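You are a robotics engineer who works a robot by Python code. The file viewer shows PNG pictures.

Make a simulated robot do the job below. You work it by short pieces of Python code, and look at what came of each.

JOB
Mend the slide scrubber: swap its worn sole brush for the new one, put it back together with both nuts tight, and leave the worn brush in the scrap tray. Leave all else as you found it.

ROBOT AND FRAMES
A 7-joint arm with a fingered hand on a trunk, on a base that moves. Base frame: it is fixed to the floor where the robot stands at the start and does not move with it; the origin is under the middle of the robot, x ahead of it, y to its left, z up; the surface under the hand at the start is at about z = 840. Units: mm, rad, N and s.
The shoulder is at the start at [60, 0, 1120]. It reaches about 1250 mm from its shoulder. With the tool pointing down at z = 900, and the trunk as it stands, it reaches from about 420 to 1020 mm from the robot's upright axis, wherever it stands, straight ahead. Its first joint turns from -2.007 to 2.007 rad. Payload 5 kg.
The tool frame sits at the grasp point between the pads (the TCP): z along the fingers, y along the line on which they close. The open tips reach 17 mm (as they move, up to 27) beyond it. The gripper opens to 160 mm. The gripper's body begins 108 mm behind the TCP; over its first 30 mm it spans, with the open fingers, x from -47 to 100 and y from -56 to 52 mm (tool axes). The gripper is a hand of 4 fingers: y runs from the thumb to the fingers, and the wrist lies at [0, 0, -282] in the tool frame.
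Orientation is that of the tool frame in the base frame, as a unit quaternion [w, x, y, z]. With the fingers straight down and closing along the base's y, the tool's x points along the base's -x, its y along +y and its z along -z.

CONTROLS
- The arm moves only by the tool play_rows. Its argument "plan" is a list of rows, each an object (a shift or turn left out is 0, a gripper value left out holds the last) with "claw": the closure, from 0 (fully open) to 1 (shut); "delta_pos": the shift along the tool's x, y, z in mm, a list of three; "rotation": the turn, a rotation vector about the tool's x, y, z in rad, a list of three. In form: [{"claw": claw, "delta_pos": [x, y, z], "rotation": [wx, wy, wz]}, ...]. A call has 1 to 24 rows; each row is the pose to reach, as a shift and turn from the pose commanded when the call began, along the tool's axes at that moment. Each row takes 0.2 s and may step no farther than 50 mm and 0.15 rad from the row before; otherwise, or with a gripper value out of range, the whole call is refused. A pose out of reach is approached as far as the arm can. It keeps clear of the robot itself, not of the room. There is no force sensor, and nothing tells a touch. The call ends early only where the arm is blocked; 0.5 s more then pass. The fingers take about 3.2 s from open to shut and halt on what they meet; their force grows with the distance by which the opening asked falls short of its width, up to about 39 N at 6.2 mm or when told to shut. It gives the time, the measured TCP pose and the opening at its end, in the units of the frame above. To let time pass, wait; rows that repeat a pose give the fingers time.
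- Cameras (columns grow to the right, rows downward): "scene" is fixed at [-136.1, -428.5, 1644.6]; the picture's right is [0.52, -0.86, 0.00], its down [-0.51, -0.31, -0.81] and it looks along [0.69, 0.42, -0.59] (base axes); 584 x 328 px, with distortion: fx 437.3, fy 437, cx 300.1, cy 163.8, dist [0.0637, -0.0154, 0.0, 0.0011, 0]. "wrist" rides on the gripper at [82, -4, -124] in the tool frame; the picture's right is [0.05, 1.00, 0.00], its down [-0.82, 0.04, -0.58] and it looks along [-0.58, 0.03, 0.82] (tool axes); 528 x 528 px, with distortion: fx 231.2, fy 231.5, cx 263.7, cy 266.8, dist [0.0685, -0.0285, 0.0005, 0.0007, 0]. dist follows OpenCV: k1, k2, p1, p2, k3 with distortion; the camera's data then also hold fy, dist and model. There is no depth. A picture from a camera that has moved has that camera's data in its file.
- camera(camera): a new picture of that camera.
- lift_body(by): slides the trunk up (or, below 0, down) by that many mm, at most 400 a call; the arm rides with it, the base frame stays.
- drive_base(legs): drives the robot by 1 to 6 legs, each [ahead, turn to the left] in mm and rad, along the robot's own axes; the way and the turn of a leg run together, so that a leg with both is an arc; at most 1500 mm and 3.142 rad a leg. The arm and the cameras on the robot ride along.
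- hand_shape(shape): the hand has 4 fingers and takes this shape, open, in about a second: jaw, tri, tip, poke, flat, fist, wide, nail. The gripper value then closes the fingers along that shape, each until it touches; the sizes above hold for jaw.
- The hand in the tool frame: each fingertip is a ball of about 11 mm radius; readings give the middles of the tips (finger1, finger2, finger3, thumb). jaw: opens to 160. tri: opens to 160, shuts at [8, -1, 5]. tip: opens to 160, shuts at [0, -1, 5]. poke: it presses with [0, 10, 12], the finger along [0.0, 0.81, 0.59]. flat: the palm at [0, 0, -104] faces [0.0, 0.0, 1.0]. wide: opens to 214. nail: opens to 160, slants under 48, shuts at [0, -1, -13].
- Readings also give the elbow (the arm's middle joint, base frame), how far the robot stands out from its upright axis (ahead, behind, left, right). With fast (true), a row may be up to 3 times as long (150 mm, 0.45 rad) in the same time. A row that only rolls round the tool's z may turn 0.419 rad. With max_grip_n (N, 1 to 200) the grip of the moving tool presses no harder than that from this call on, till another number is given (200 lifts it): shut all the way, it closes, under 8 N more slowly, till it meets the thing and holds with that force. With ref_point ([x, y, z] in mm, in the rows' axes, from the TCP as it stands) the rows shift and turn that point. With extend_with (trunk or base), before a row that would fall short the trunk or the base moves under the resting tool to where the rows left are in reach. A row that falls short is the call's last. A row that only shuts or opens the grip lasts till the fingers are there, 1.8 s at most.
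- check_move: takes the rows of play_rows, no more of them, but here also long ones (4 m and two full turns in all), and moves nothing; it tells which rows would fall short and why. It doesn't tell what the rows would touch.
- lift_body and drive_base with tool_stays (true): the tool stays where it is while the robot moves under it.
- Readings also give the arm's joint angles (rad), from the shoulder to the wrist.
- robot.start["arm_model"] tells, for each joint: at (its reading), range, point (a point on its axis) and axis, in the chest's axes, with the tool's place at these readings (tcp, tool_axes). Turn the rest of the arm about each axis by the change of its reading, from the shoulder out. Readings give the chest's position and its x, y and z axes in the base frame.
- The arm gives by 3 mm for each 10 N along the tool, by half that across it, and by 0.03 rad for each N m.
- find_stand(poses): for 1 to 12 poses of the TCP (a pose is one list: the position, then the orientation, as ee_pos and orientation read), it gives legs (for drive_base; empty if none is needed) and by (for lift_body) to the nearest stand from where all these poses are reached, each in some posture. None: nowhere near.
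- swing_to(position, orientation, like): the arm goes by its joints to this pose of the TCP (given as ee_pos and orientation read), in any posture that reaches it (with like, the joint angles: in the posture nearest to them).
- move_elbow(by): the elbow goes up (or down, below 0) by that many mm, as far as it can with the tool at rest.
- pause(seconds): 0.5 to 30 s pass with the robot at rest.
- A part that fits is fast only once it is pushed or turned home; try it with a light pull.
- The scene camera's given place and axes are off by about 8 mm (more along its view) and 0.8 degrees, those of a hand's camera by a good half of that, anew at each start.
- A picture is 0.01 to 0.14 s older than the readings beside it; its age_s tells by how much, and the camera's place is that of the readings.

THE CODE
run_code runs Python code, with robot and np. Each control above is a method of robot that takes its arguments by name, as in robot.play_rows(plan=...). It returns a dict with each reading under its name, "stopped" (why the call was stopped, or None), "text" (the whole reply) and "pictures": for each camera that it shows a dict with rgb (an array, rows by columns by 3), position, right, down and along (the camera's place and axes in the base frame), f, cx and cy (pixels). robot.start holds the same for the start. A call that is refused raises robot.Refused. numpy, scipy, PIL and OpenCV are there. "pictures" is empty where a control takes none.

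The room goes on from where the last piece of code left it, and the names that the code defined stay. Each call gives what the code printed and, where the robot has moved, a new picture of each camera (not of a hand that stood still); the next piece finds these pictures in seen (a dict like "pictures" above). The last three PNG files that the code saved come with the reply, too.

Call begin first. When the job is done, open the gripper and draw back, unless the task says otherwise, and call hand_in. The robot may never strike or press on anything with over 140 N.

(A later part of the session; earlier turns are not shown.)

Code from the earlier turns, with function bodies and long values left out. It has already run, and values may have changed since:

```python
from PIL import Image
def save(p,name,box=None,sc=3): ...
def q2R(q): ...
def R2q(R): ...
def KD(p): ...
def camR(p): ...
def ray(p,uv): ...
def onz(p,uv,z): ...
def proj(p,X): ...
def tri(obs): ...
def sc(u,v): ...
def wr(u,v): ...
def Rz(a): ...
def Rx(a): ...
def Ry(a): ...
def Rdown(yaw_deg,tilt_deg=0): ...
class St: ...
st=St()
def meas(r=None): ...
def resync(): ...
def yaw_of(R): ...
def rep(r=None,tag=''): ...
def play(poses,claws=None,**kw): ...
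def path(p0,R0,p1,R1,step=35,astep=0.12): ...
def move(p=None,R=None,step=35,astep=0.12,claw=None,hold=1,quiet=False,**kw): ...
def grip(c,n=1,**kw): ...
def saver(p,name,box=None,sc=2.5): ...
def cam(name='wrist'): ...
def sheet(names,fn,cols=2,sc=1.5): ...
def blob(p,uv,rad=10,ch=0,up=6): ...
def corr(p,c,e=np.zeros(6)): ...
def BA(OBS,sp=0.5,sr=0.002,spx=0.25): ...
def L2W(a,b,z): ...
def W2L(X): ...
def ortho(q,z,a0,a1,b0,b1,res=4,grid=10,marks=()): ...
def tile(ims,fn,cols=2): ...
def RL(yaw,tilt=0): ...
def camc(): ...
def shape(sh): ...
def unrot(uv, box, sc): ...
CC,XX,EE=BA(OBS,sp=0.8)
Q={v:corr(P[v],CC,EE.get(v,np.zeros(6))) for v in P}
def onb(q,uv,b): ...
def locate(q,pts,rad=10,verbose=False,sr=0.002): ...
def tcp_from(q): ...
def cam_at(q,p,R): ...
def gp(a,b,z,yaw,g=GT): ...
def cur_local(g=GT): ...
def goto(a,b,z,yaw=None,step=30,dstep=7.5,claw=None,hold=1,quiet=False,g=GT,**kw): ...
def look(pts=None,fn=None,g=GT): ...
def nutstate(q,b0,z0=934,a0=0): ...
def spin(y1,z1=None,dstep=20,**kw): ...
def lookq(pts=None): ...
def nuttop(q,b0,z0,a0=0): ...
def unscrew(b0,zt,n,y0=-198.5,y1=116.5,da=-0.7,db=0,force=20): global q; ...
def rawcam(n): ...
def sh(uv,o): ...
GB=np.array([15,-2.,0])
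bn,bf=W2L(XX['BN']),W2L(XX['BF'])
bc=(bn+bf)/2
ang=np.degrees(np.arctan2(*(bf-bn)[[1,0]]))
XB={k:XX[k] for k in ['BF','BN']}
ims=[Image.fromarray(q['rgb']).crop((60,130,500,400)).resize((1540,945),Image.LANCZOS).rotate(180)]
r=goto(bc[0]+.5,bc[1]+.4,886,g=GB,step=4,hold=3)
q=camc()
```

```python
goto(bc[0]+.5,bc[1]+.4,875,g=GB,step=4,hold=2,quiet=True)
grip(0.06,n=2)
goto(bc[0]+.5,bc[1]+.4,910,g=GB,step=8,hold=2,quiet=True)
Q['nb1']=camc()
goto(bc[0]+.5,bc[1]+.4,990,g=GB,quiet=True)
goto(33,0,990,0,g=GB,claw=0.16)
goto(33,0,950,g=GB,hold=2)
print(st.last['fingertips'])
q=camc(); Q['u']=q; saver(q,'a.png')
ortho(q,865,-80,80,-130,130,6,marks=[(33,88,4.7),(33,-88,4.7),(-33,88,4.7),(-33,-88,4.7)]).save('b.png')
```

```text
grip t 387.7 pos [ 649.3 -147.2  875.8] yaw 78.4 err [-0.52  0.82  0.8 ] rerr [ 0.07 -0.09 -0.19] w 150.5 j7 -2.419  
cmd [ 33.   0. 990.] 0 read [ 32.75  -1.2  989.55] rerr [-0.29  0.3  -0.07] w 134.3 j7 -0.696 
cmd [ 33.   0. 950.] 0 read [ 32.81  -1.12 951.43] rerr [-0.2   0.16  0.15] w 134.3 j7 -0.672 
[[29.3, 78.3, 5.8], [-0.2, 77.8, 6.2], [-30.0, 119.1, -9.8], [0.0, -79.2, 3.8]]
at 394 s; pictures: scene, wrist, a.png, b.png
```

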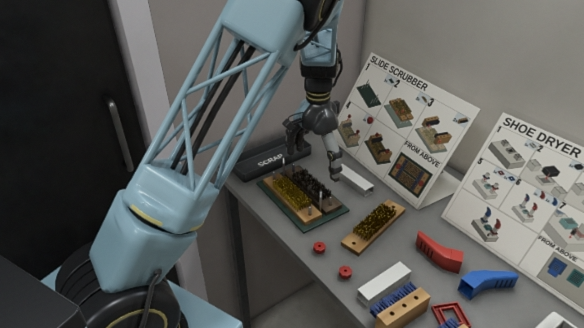

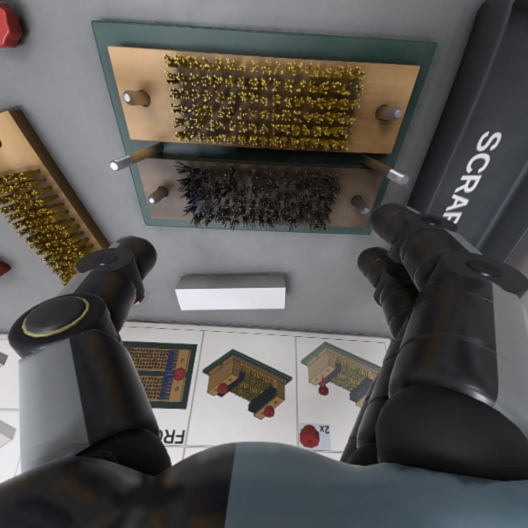

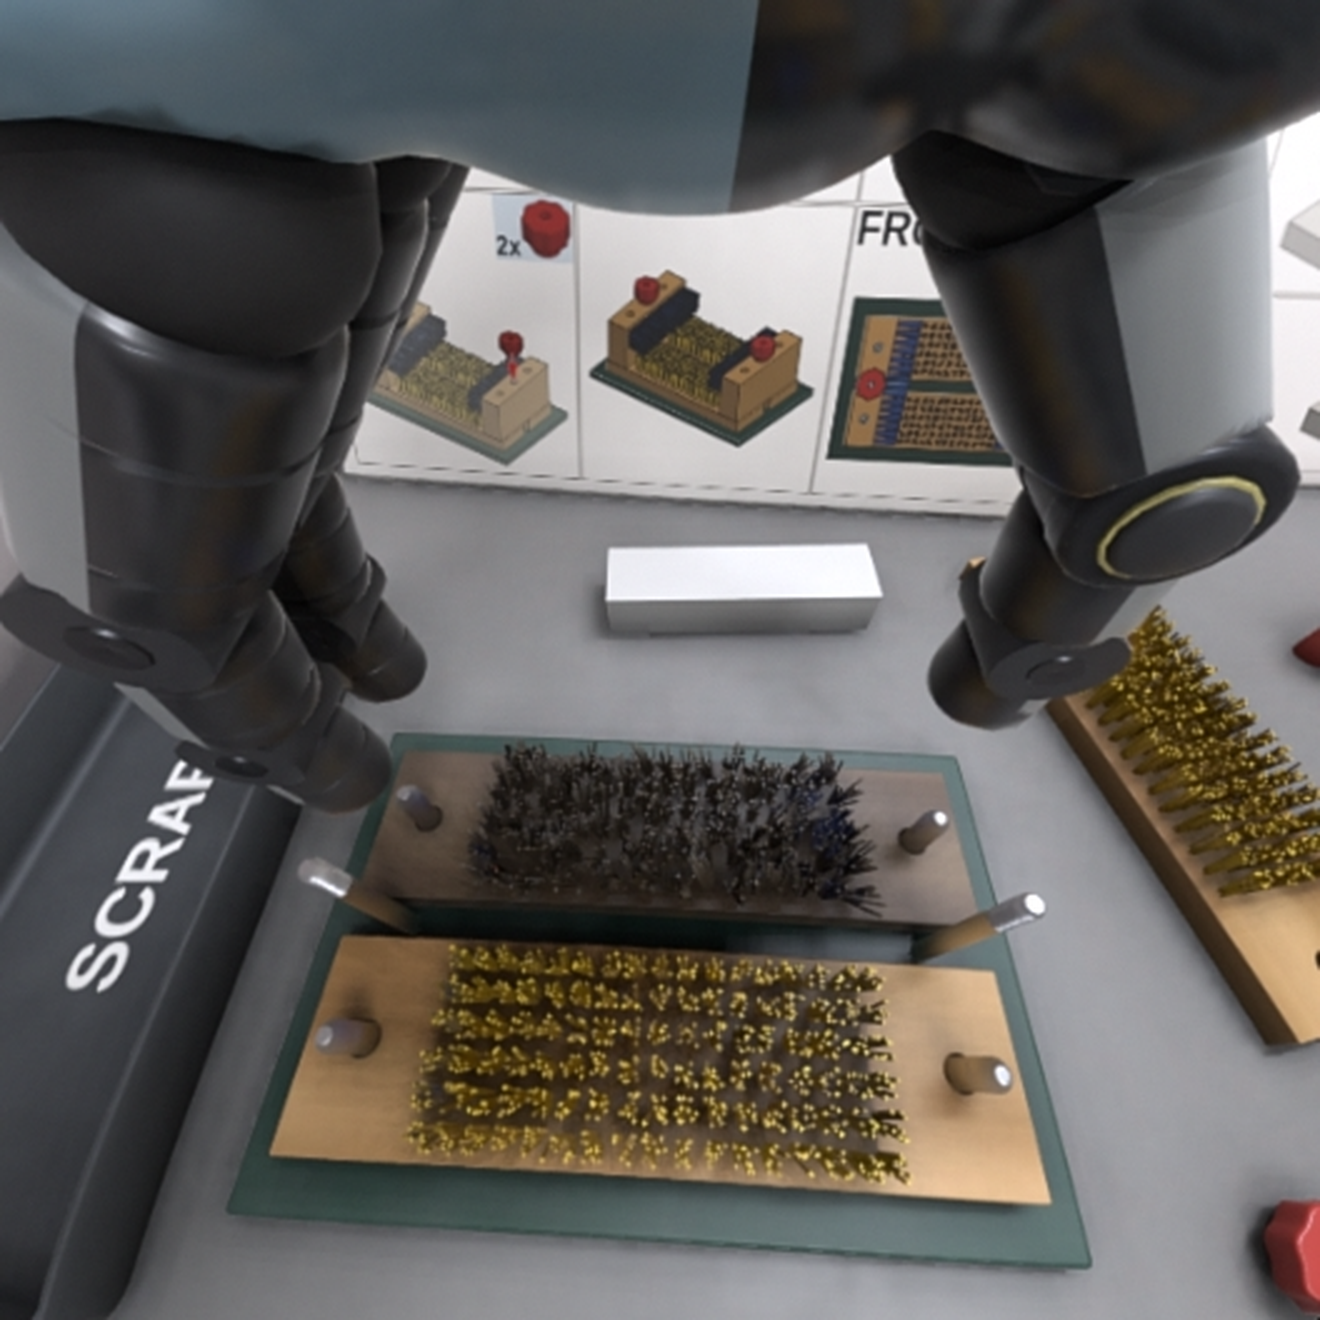

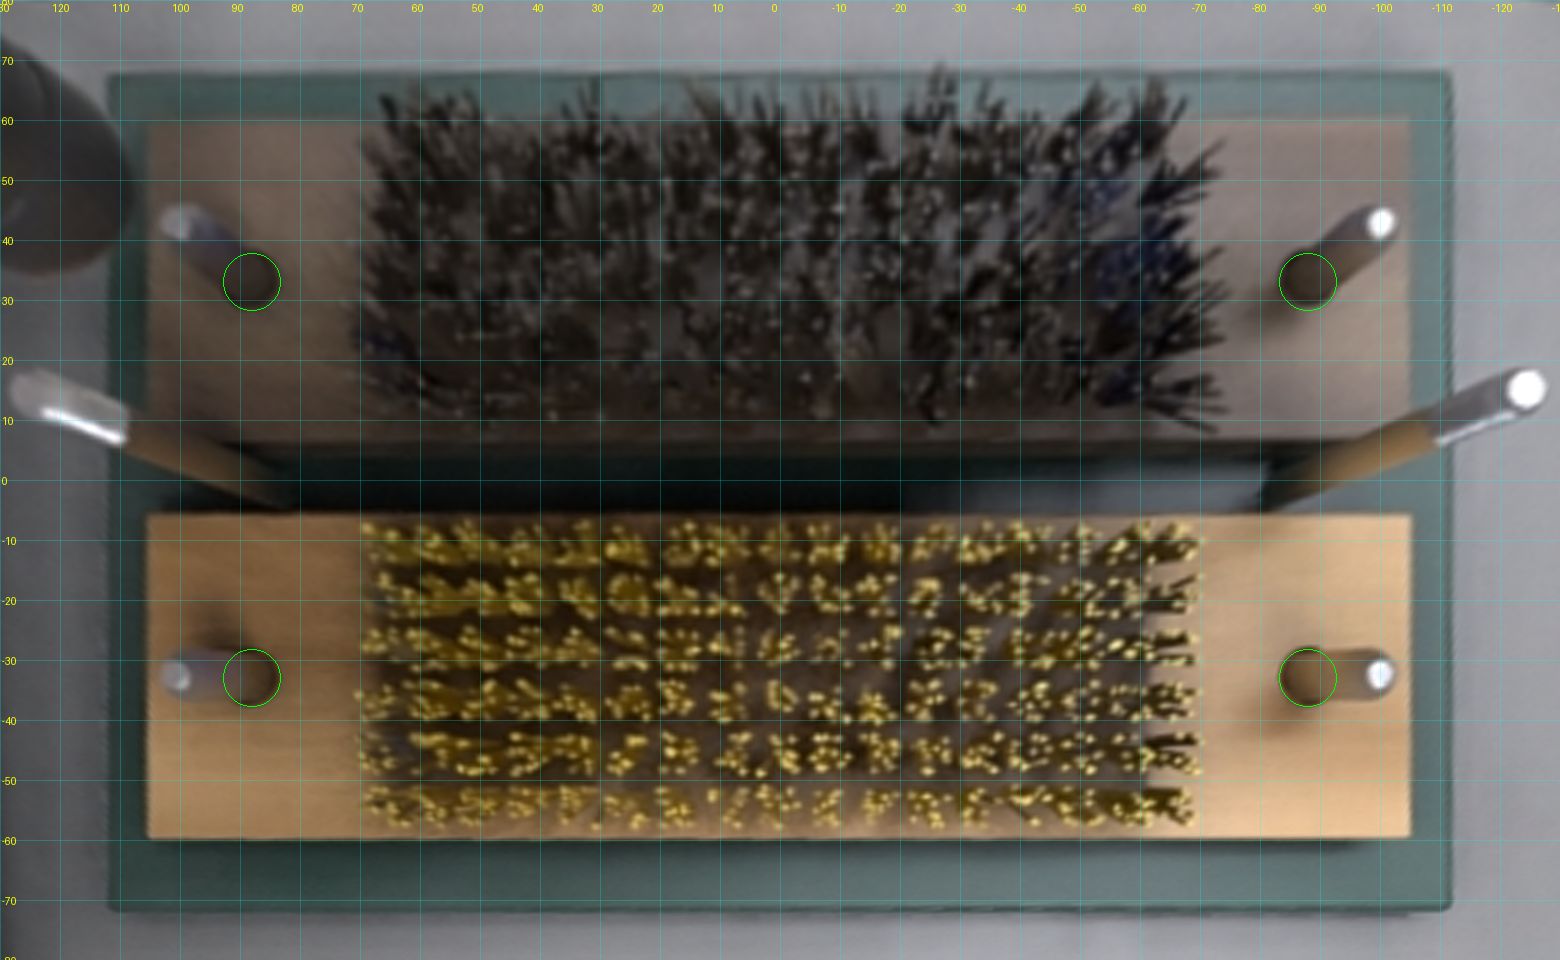

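```python
def crop(q,box=(60,130,500,400),sc=3.5):
    im=Image.fromarray(q['rgb']).crop(box); return im.resize((int(im.width*sc),int(im.height*sc)),Image.LANCZOS).rotate(180)
ims=[]
for z in [925,908,897,885]:
    r=goto(33.3,0,z,g=GB,step=4,hold=2)
    q=camc(); p,R=tcp_from(q); v=W2L(p+R@GB); print(v,r['fingertips'])
    ims.append(crop(q,(60,100,500,330),3))
    if (v[2]+meas()[0][2])/2-z>2.5: print('contact?'); break
tile(ims[:2],'a.png',1); 
if len(ims)>2: tile(ims[2:],'b.png',1)
```

```text
cmd [ 33.3   0.  925. ] 0 read [ 32.41  -0.98 925.83] rerr [-0.2   0.16  0.15] w 134.3 j7 -0.653 
[ 33.36  -0.14 925.57] [[29.3, 78.3, 5.8], [-0.2, 77.8, 6.2], [-30.0, 119.1, -9.8], [0.0, -79.2, 3.8]]
cmd [ 33.3   0.  908. ] 0 read [ 32.91  -0.64 908.93] rerr [-0.2   0.16  0.15] w 134.3 j7 -0.639 
[ 33.04  -0.91 908.32] [[29.3, 78.3, 5.8], [-0.2, 77.8, 6.2], [-30.0, 119.1, -9.8], [0.0, -79.2, 3.8]]
cmd [ 33.3   0.  897. ] 0 read [ 33.2   -1.27 896.03] rerr [-0.2   0.16  0.15] w 134.3 j7 -0.63 
[ 33.81   0.22 895.64] [[29.3, 78.3, 5.8], [-0.2, 77.8, 6.2], [-30.0, 119.1, -9.8], [0.0, -79.2, 3.8]]
cmd [ 33.3   0.  885. ] 0 read [ 35.32   0.59 884.93] rerr [-0.2   0.16  0.15] w 134.3 j7 -0.621 
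[ 34.31  -1.15 884.99] [[29.3, 78.3, 5.8], [-0.2, 77.8, 6.2], [-30.0, 119.1, -9.8], [0.0, -79.2, 3.8]]
at 400 s; pictures: scene, wrist, a.png, b.png
```

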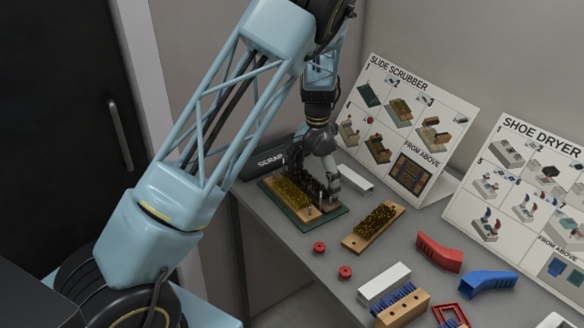

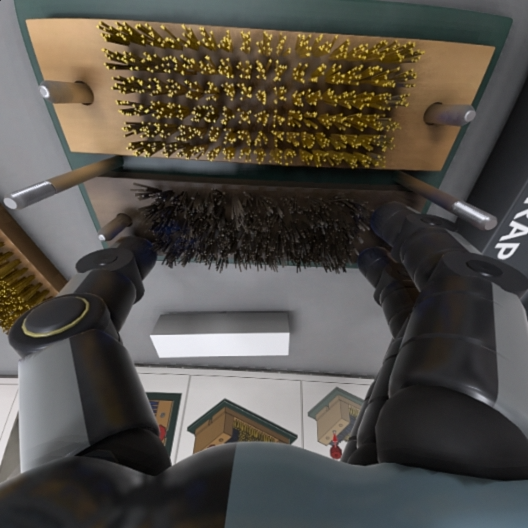

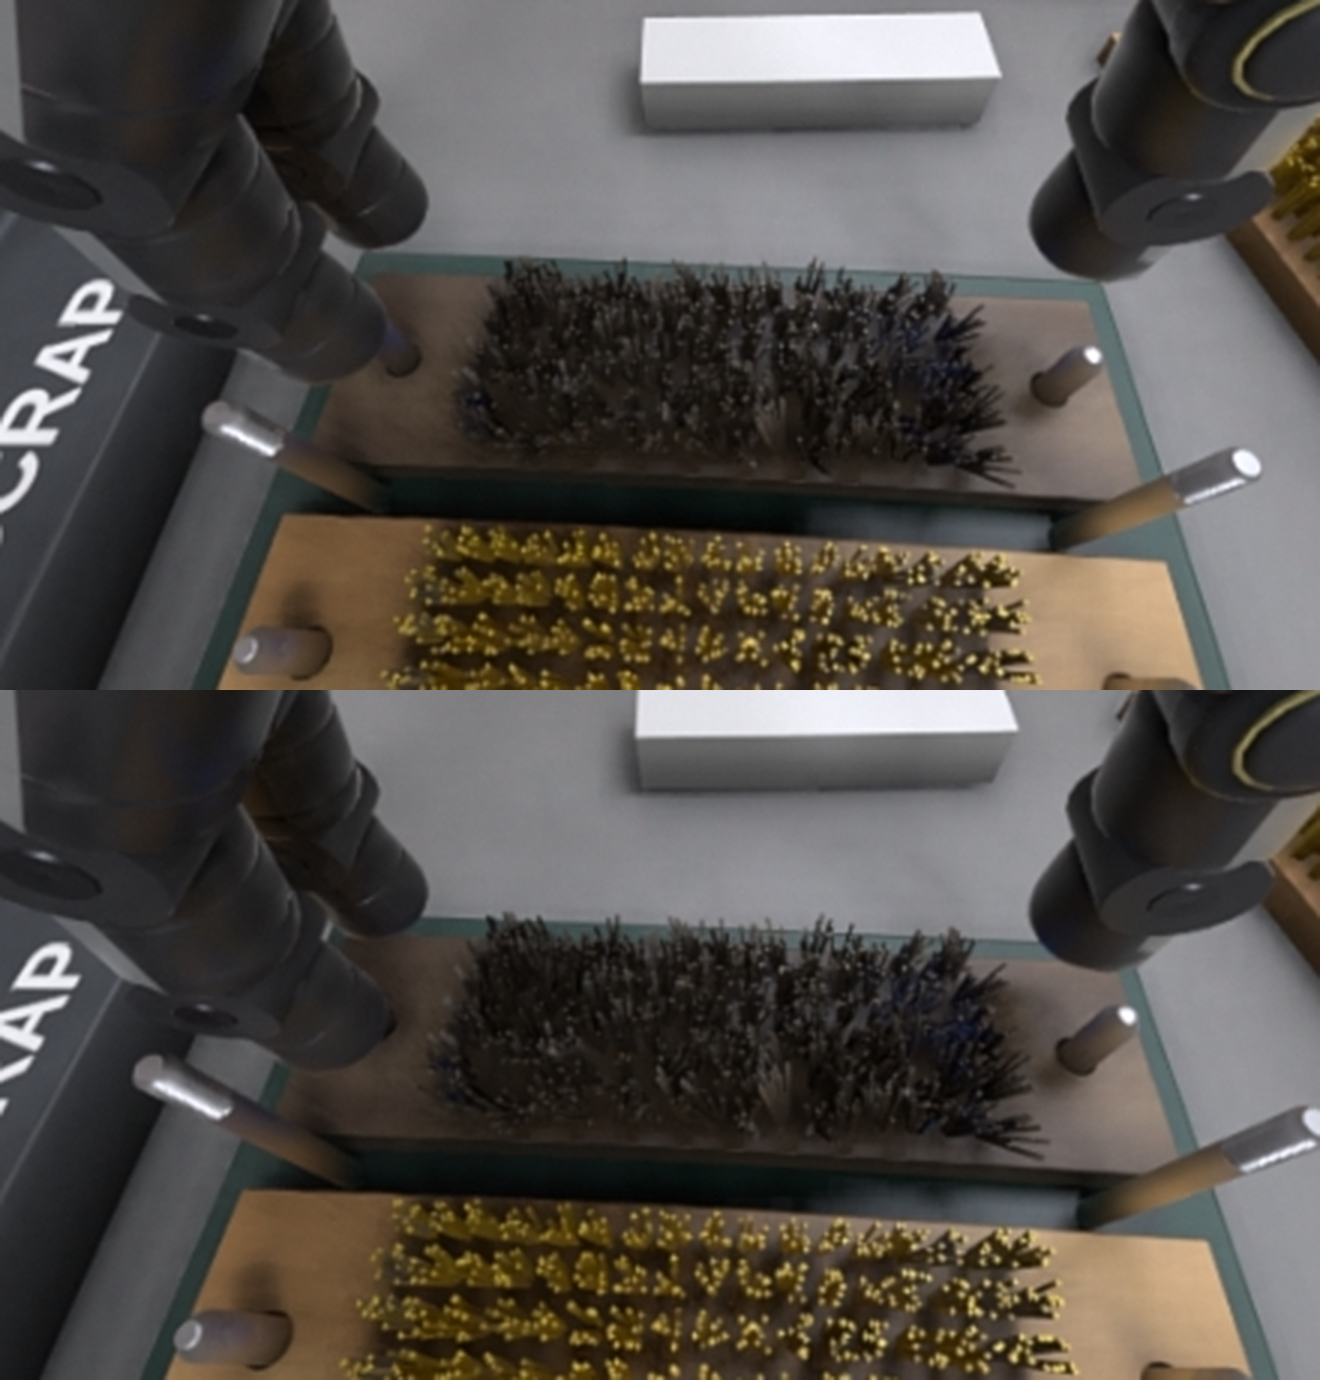

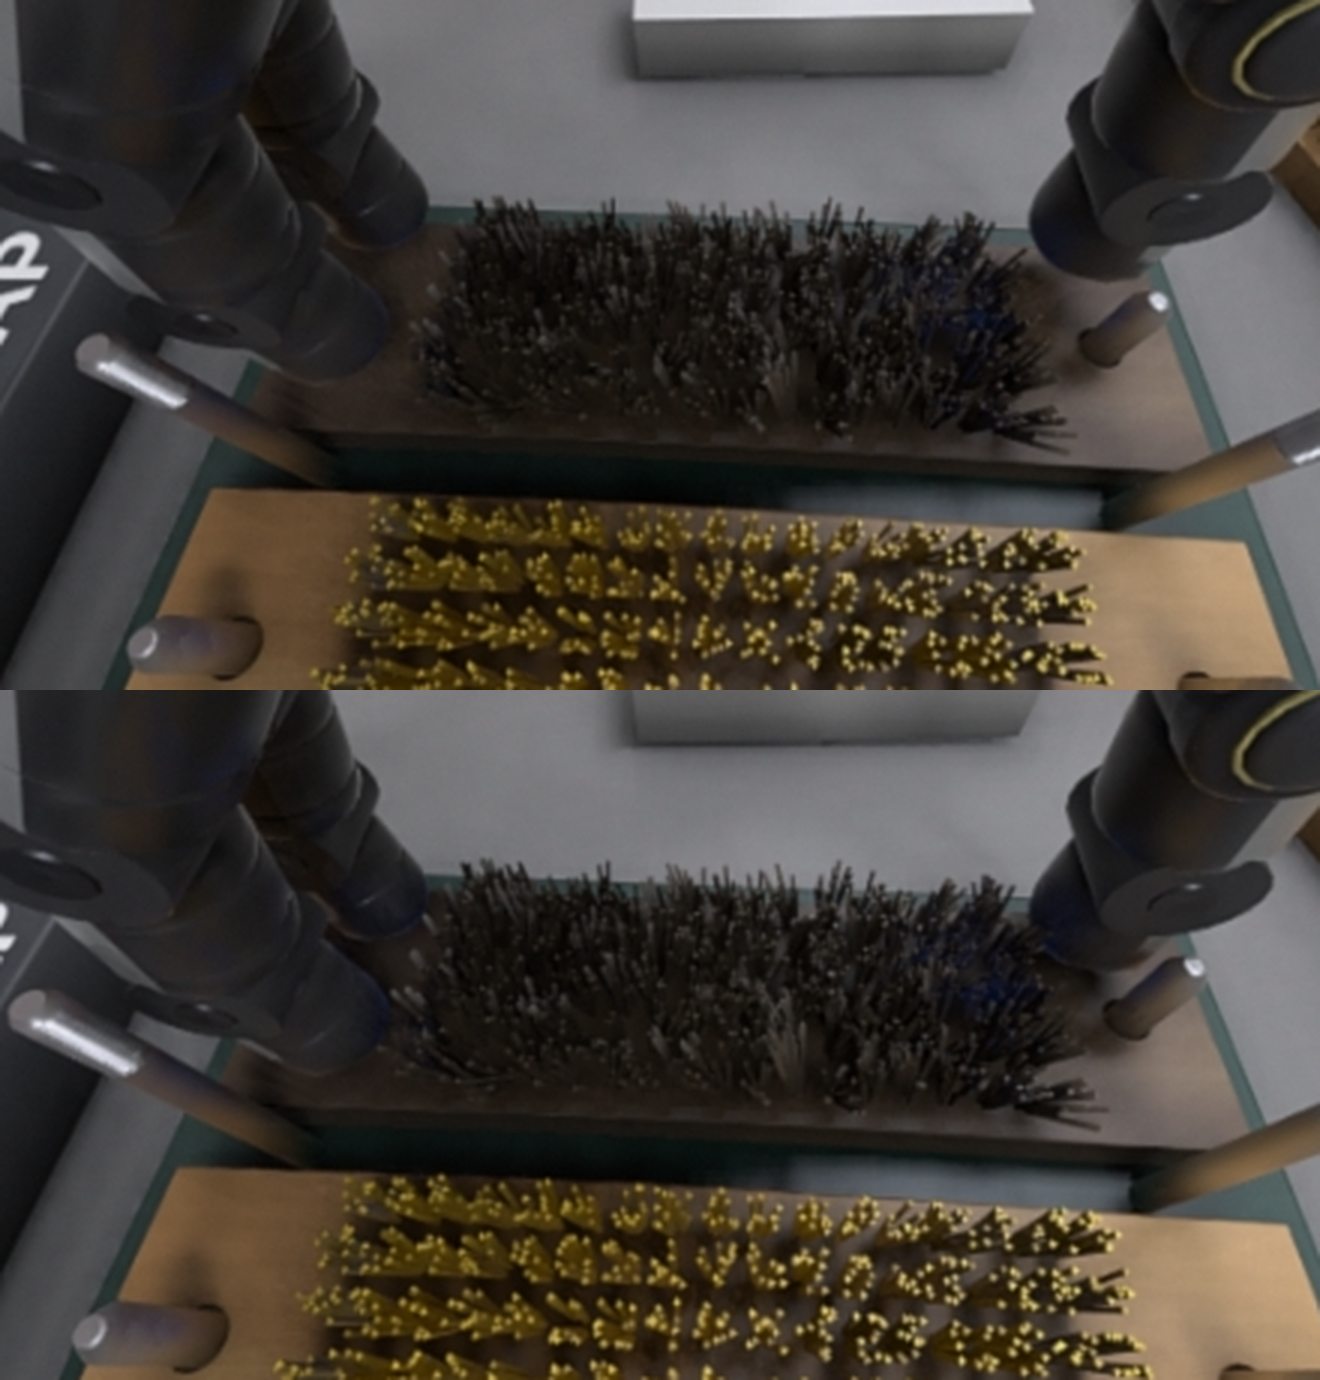

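```python
r=grip(1.0,n=2,max_grip_n=22); print(r['fingertips'])
GRASP_S=camc(); ims=[crop(GRASP_S,(0,0,528,330),2.5)]
r=goto(33.3,0,895,g=GB,step=3,hold=2); print(r['fingertips'])
q=camc(); ims.append(crop(q,(0,0,528,330),2.5)); tile(ims,'a.png',1)
```

```text
grip t 401.5 pos [700.3  38.9 884.8] yaw -24.7 err [ 2.09 -0.08 -0.2 ] rerr [-0.09  0.14  0.04] w 120.2 j7 -0.621  
[[30.0, 70.0, 6.7], [0.8, 69.9, 5.9], [-30.1, 110.2, -3.0], [0.0, -75.0, 3.4]]
cmd [ 33.3   0.  895. ] 0 read [ 33.62  -0.47 894.3 ] rerr [ 0.    0.   -0.07] w 123.0 j7 -0.628 
[[30.0, 70.0, 6.7], [0.8, 69.9, 5.9], [-30.0, 97.5, 4.0], [0.0, -75.0, 3.4]]
at 403 s; pictures: scene, wrist, a.png
```

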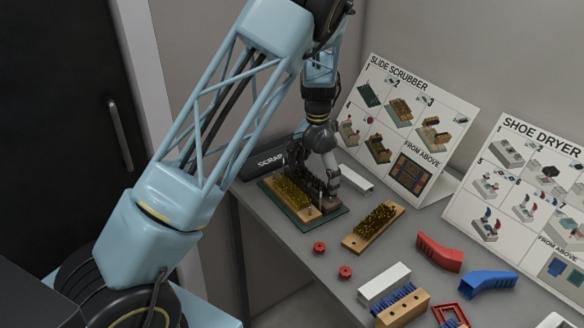

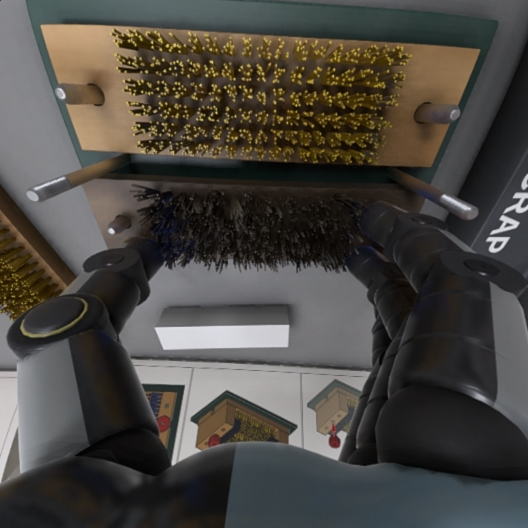

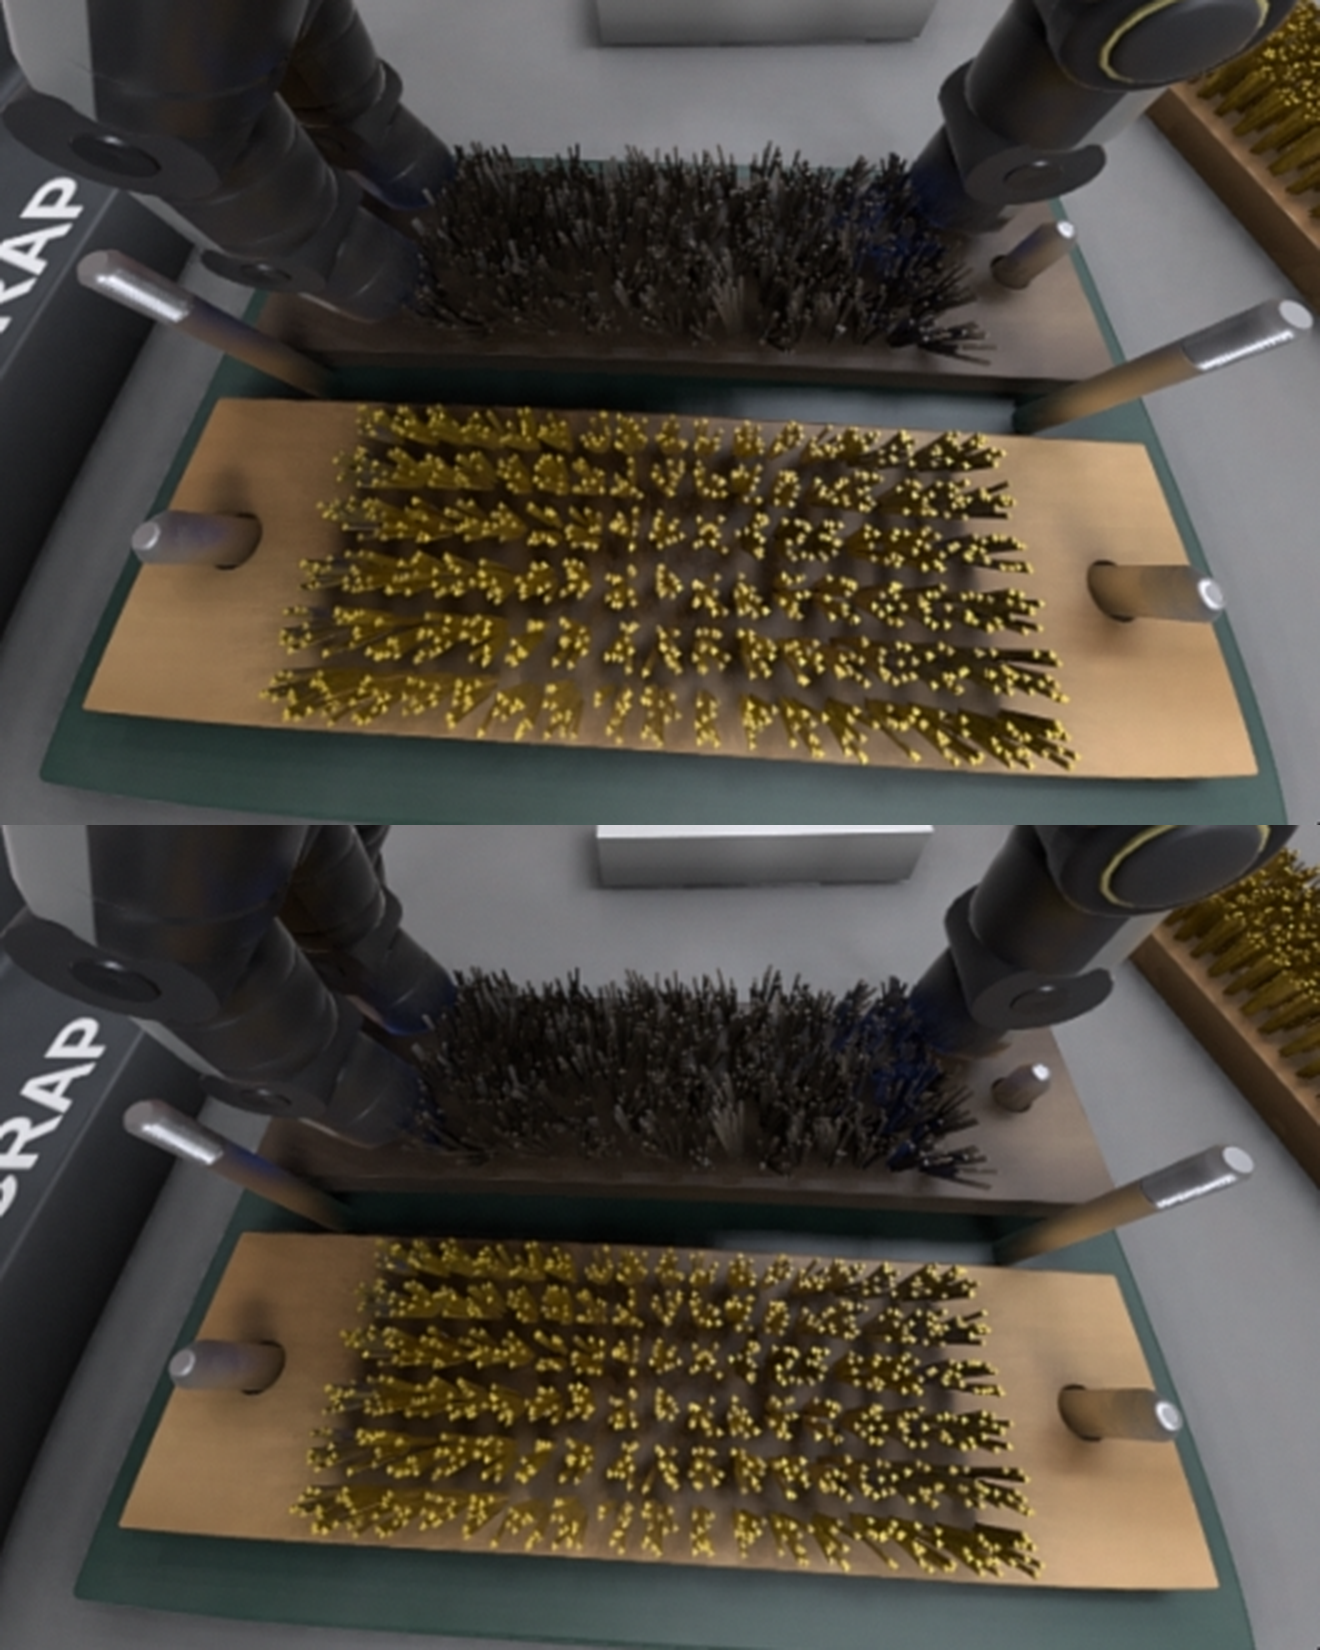

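```python
goto(33.3,0,927,g=GB,step=4,hold=2)
REF_S=camc()
goto(33.3,0,1000,g=GB,step=12,hold=2)
Q['v']=camc()
tile([ortho(Q[v],871,-130,180,120,290,2.5,20) for v in ['m','o','i','v']],'a.png',4)
tile([ortho(Q[v],841,-130,180,120,290,2.5,20) for v in ['m','o','i','v']],'b.png',4)
```

```text
cmd [ 33.3   0.  927. ] 0 read [ 33.62   0.74 926.5 ] rerr [ 0.    0.   -0.07] w 122.9 j7 -0.644 
cmd [  33.3    0.  1000. ] 0 read [  32.1    -0.51 1000.77] rerr [-0.14 -0.09 -0.07] w 122.9 j7 -0.709
at 407 s; pictures: scene, wrist, a.png, b.png
```

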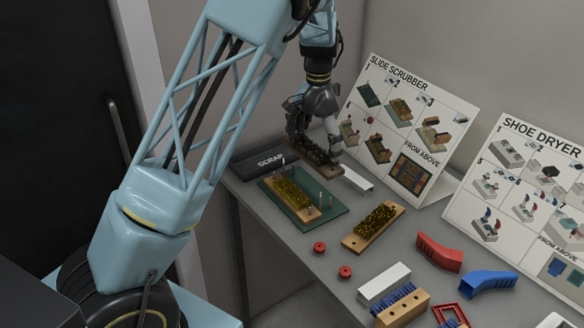

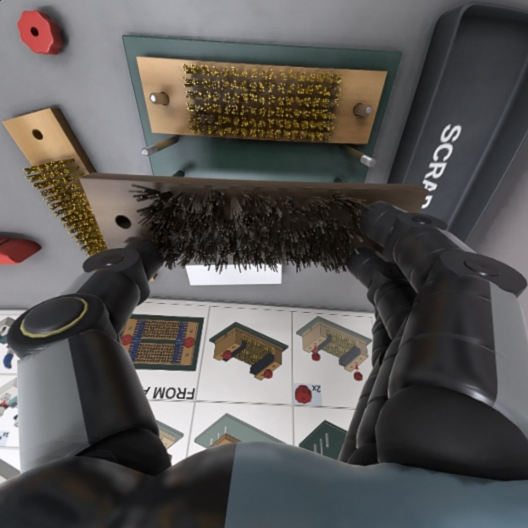

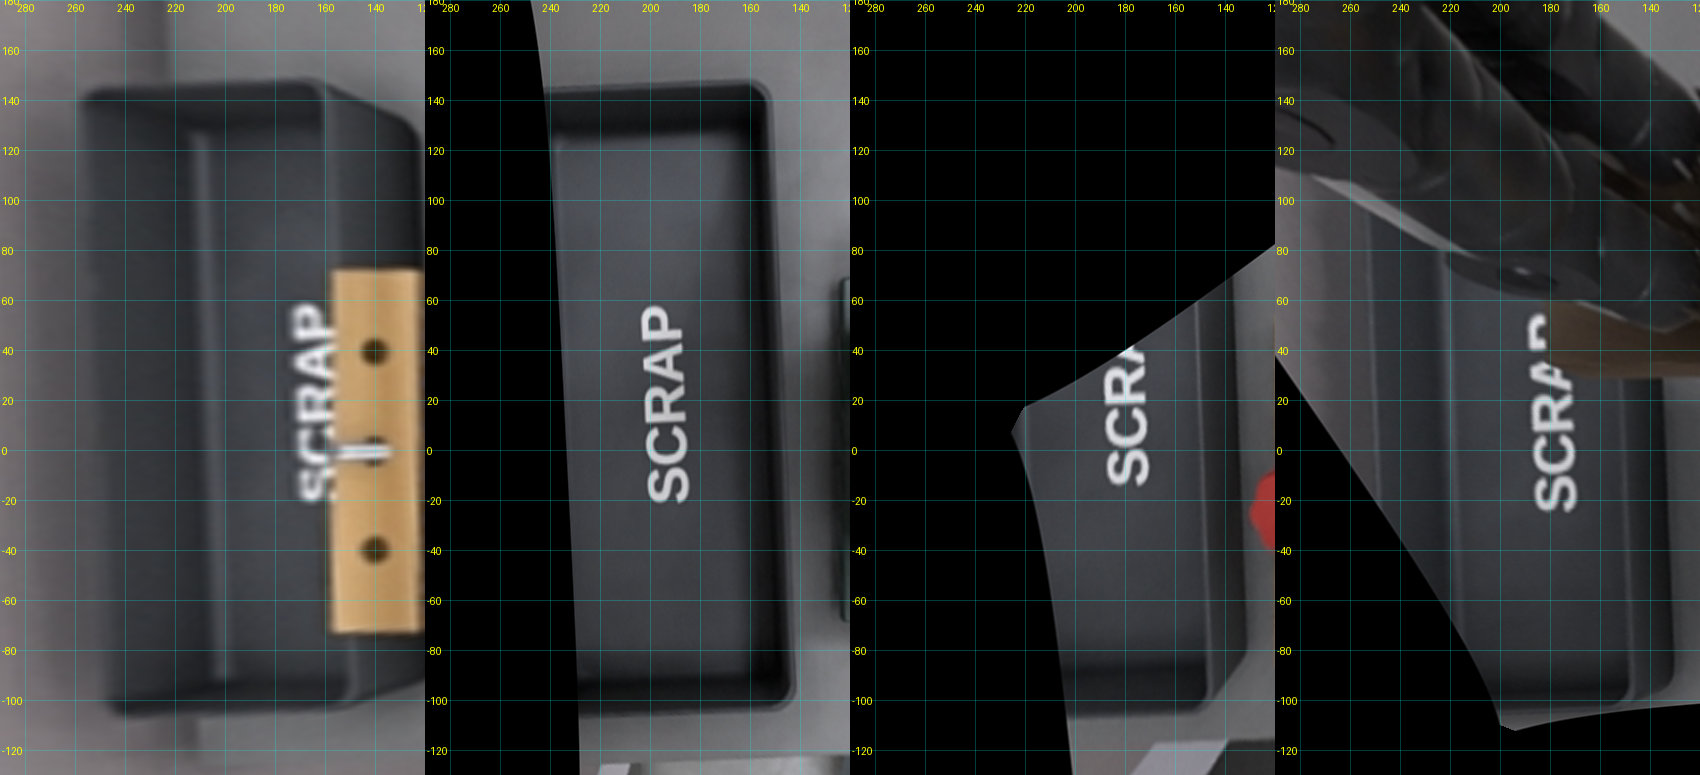

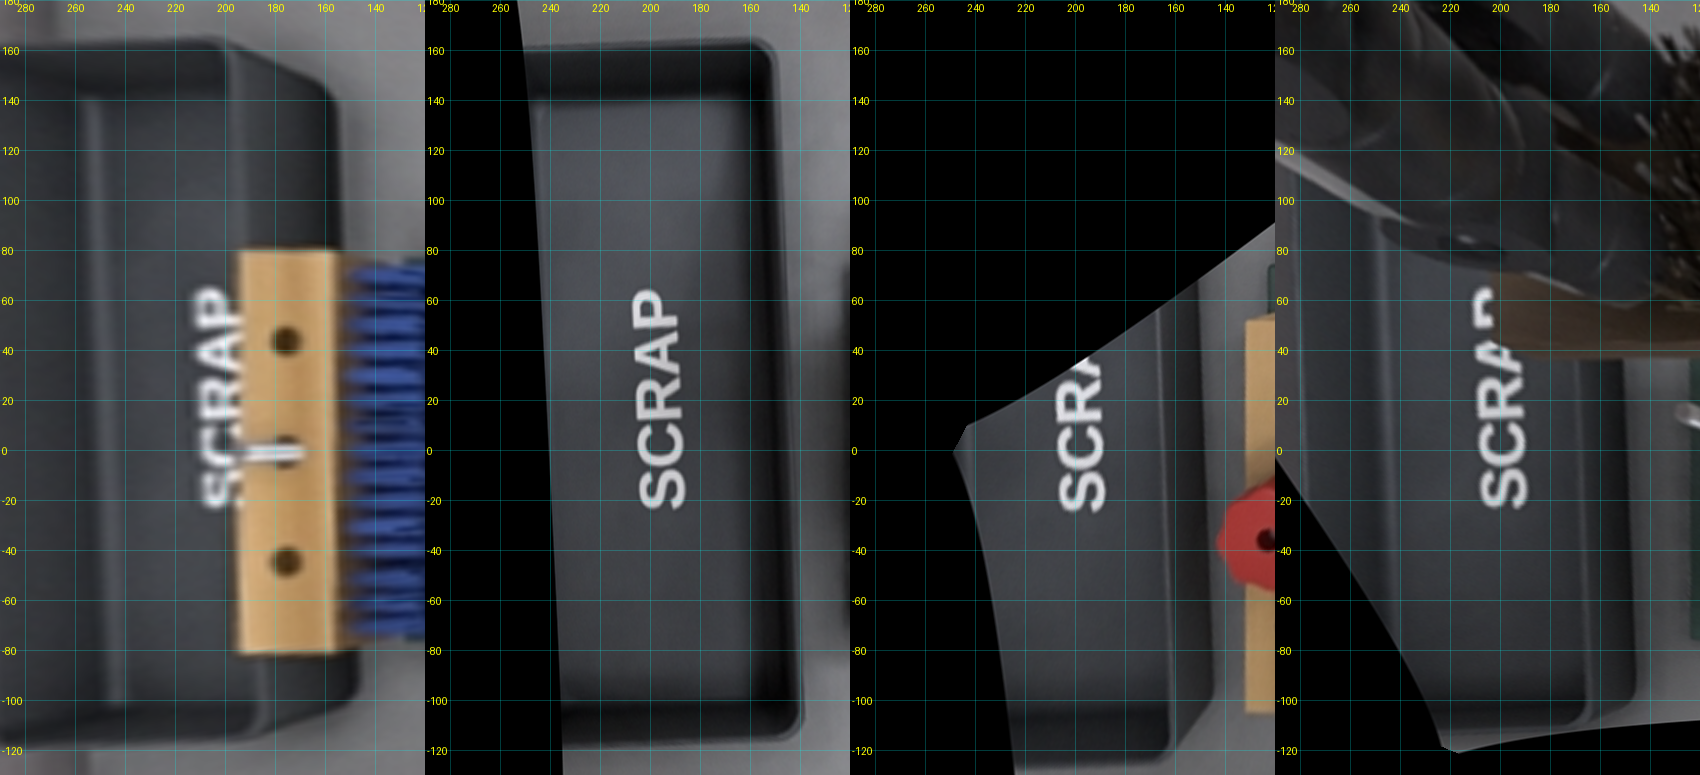

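```python
goto(33.3,40,1000,92.1,g=GB,quiet=True)
goto(30,182.3,1000,g=GB,step=20)
goto(30,182.3,925,g=GB,step=12,hold=2)
print(st.last['elbow'],st.last['fingertips'])
q=camc(); saver(q,'a.png')
```

```text
cmd [  30.   182.3 1000. ] 92.1 read [  28.22  181.73 1000.92] rerr [-0.13 -0.22 -0.19] w 122.9 j7 -1.899 
cmd [ 30.  182.3 925. ] 92.1 read [ 31.32 183.6  927.32] rerr [-0.13 -0.22 -0.19] w 122.9 j7 -1.854 
[470.3, -80.1, 1396.6] [[30.0, 70.0, 6.7], [0.8, 69.9, 5.9], [-30.0, 97.5, 4.0], [0.0, -75.0, 3.4]]
at 414 s; pictures: scene, wrist, a.png
```

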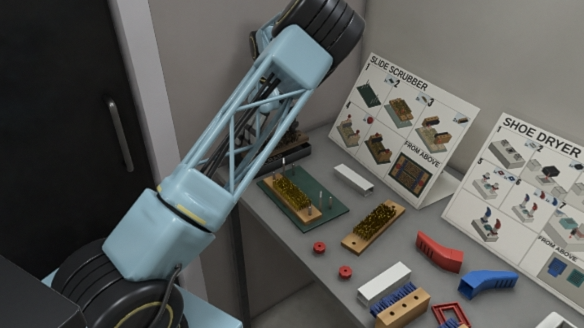

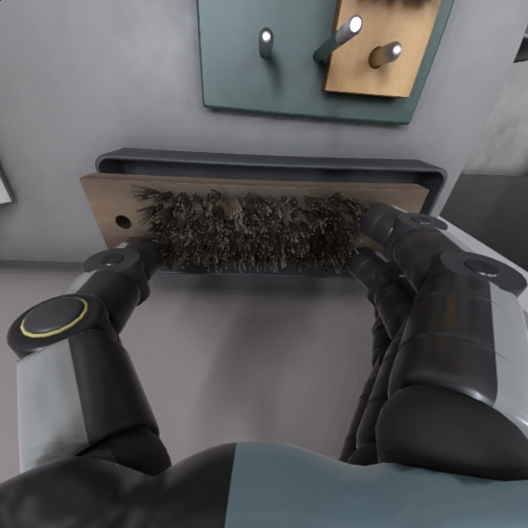

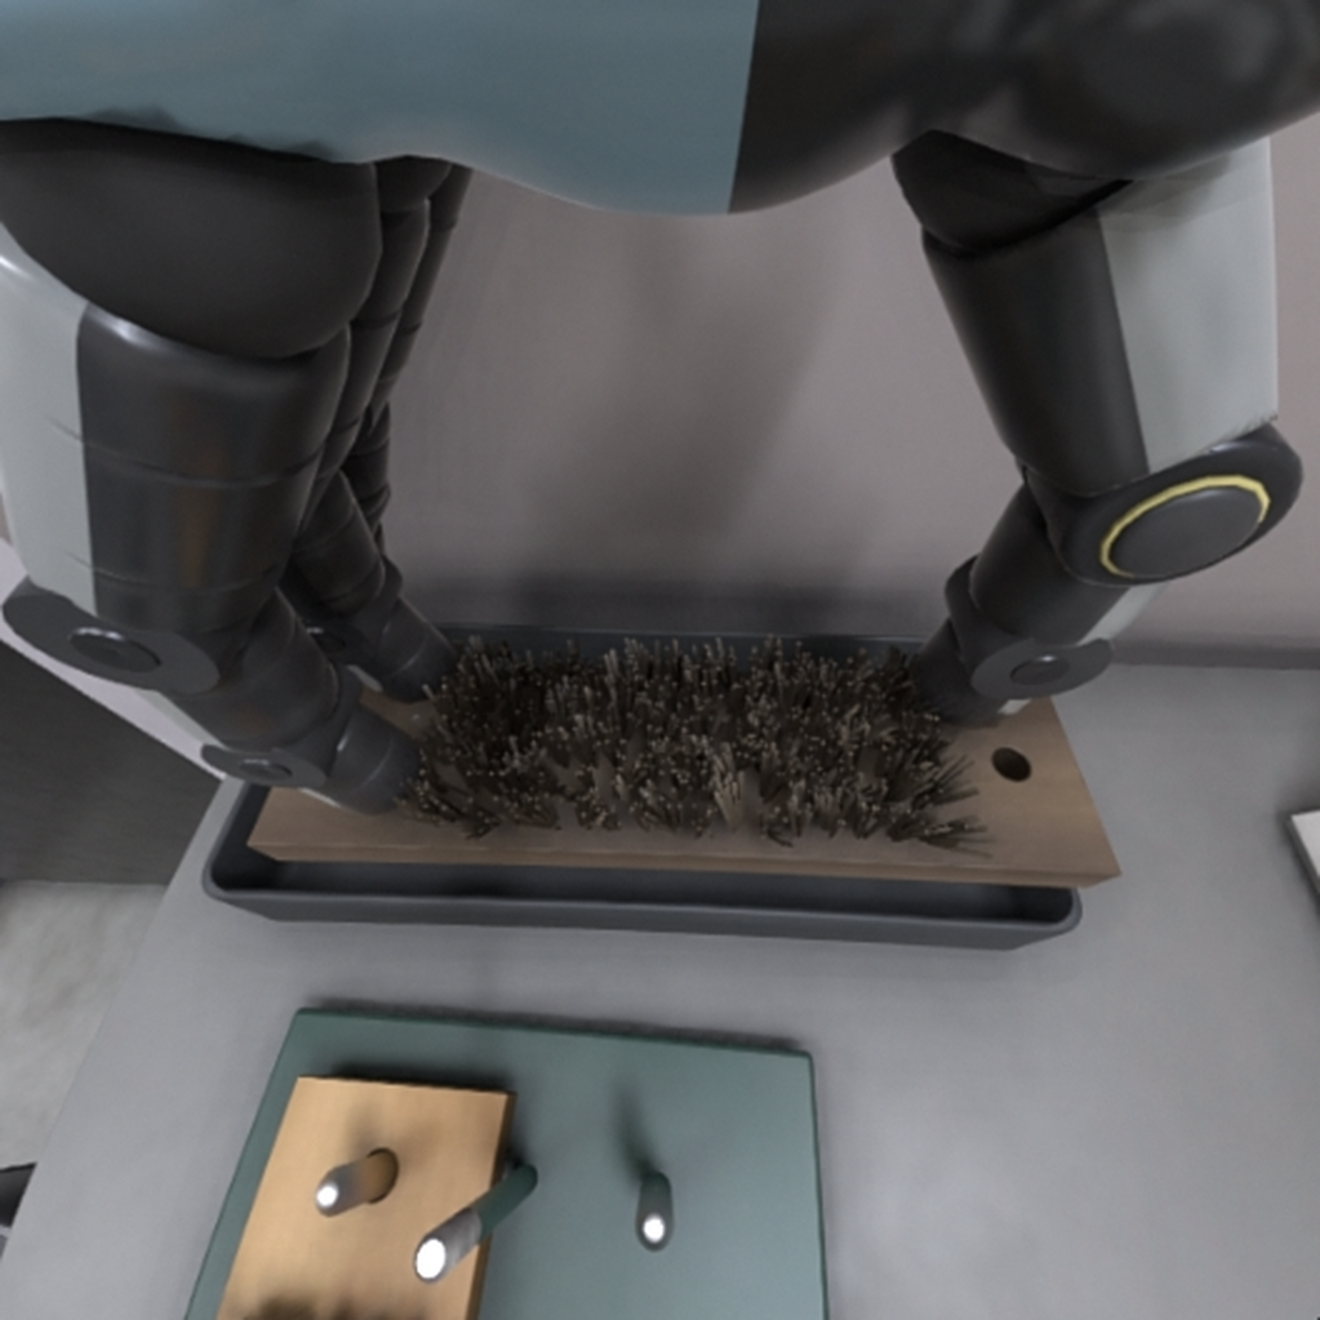

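```python
full=(0,0,528,528)
zt_=tcp_from(q)[0][2]-19.7
c1=W2L(onz(q,unrot((1120,873),full,2.5),zt_)); c2=W2L(onz(q,unrot((248,843),full,2.5),zt_))
t1=W2L(onz(q,unrot((1072,905),full,2.5),874)); t2=W2L(onz(q,unrot((211,872),full,2.5),874)); t3=W2L(onz(q,unrot((1030,918),full,2.5),874)); t4=W2L(onz(q,unrot((260,894),full,2.5),874))
print(c1,c2,t1,t2,t3,t4)
if t1[0]-c1[0]>3 and c1[1]-t3[1]>3 and c2[1]-t4[1]>3:
    goto(29.5,182.3,900,g=GB,step=5,hold=2)
    goto(29.5,182.3,878,g=GB,step=4,hold=2)
    q=camc(); saver(q,'a.png'); print(W2L(tcp_from(q)[0]))
```

```text
[137.45 159.7  905.38] [-71.4  150.2  905.38] [143.86 159.6  874.  ] [-100.11  149.48  874.  ] [131.46 155.1  874.  ] [-83.5 144.6 874. ]
cmd [ 29.5 182.3 900. ] 92.1 read [ 28.56 182.43 900.32] rerr [-0.13 -0.22 -0.19] w 123.0 j7 -1.838 
cmd [ 29.5 182.3 878. ] 92.1 read [ 29.76 183.55 879.2 ] rerr [ 0.    0.   -0.35] w 122.9 j7 -1.831 
[ 26.31 196.19 878.67]
at 418 s; pictures: scene, wrist, a.png
```

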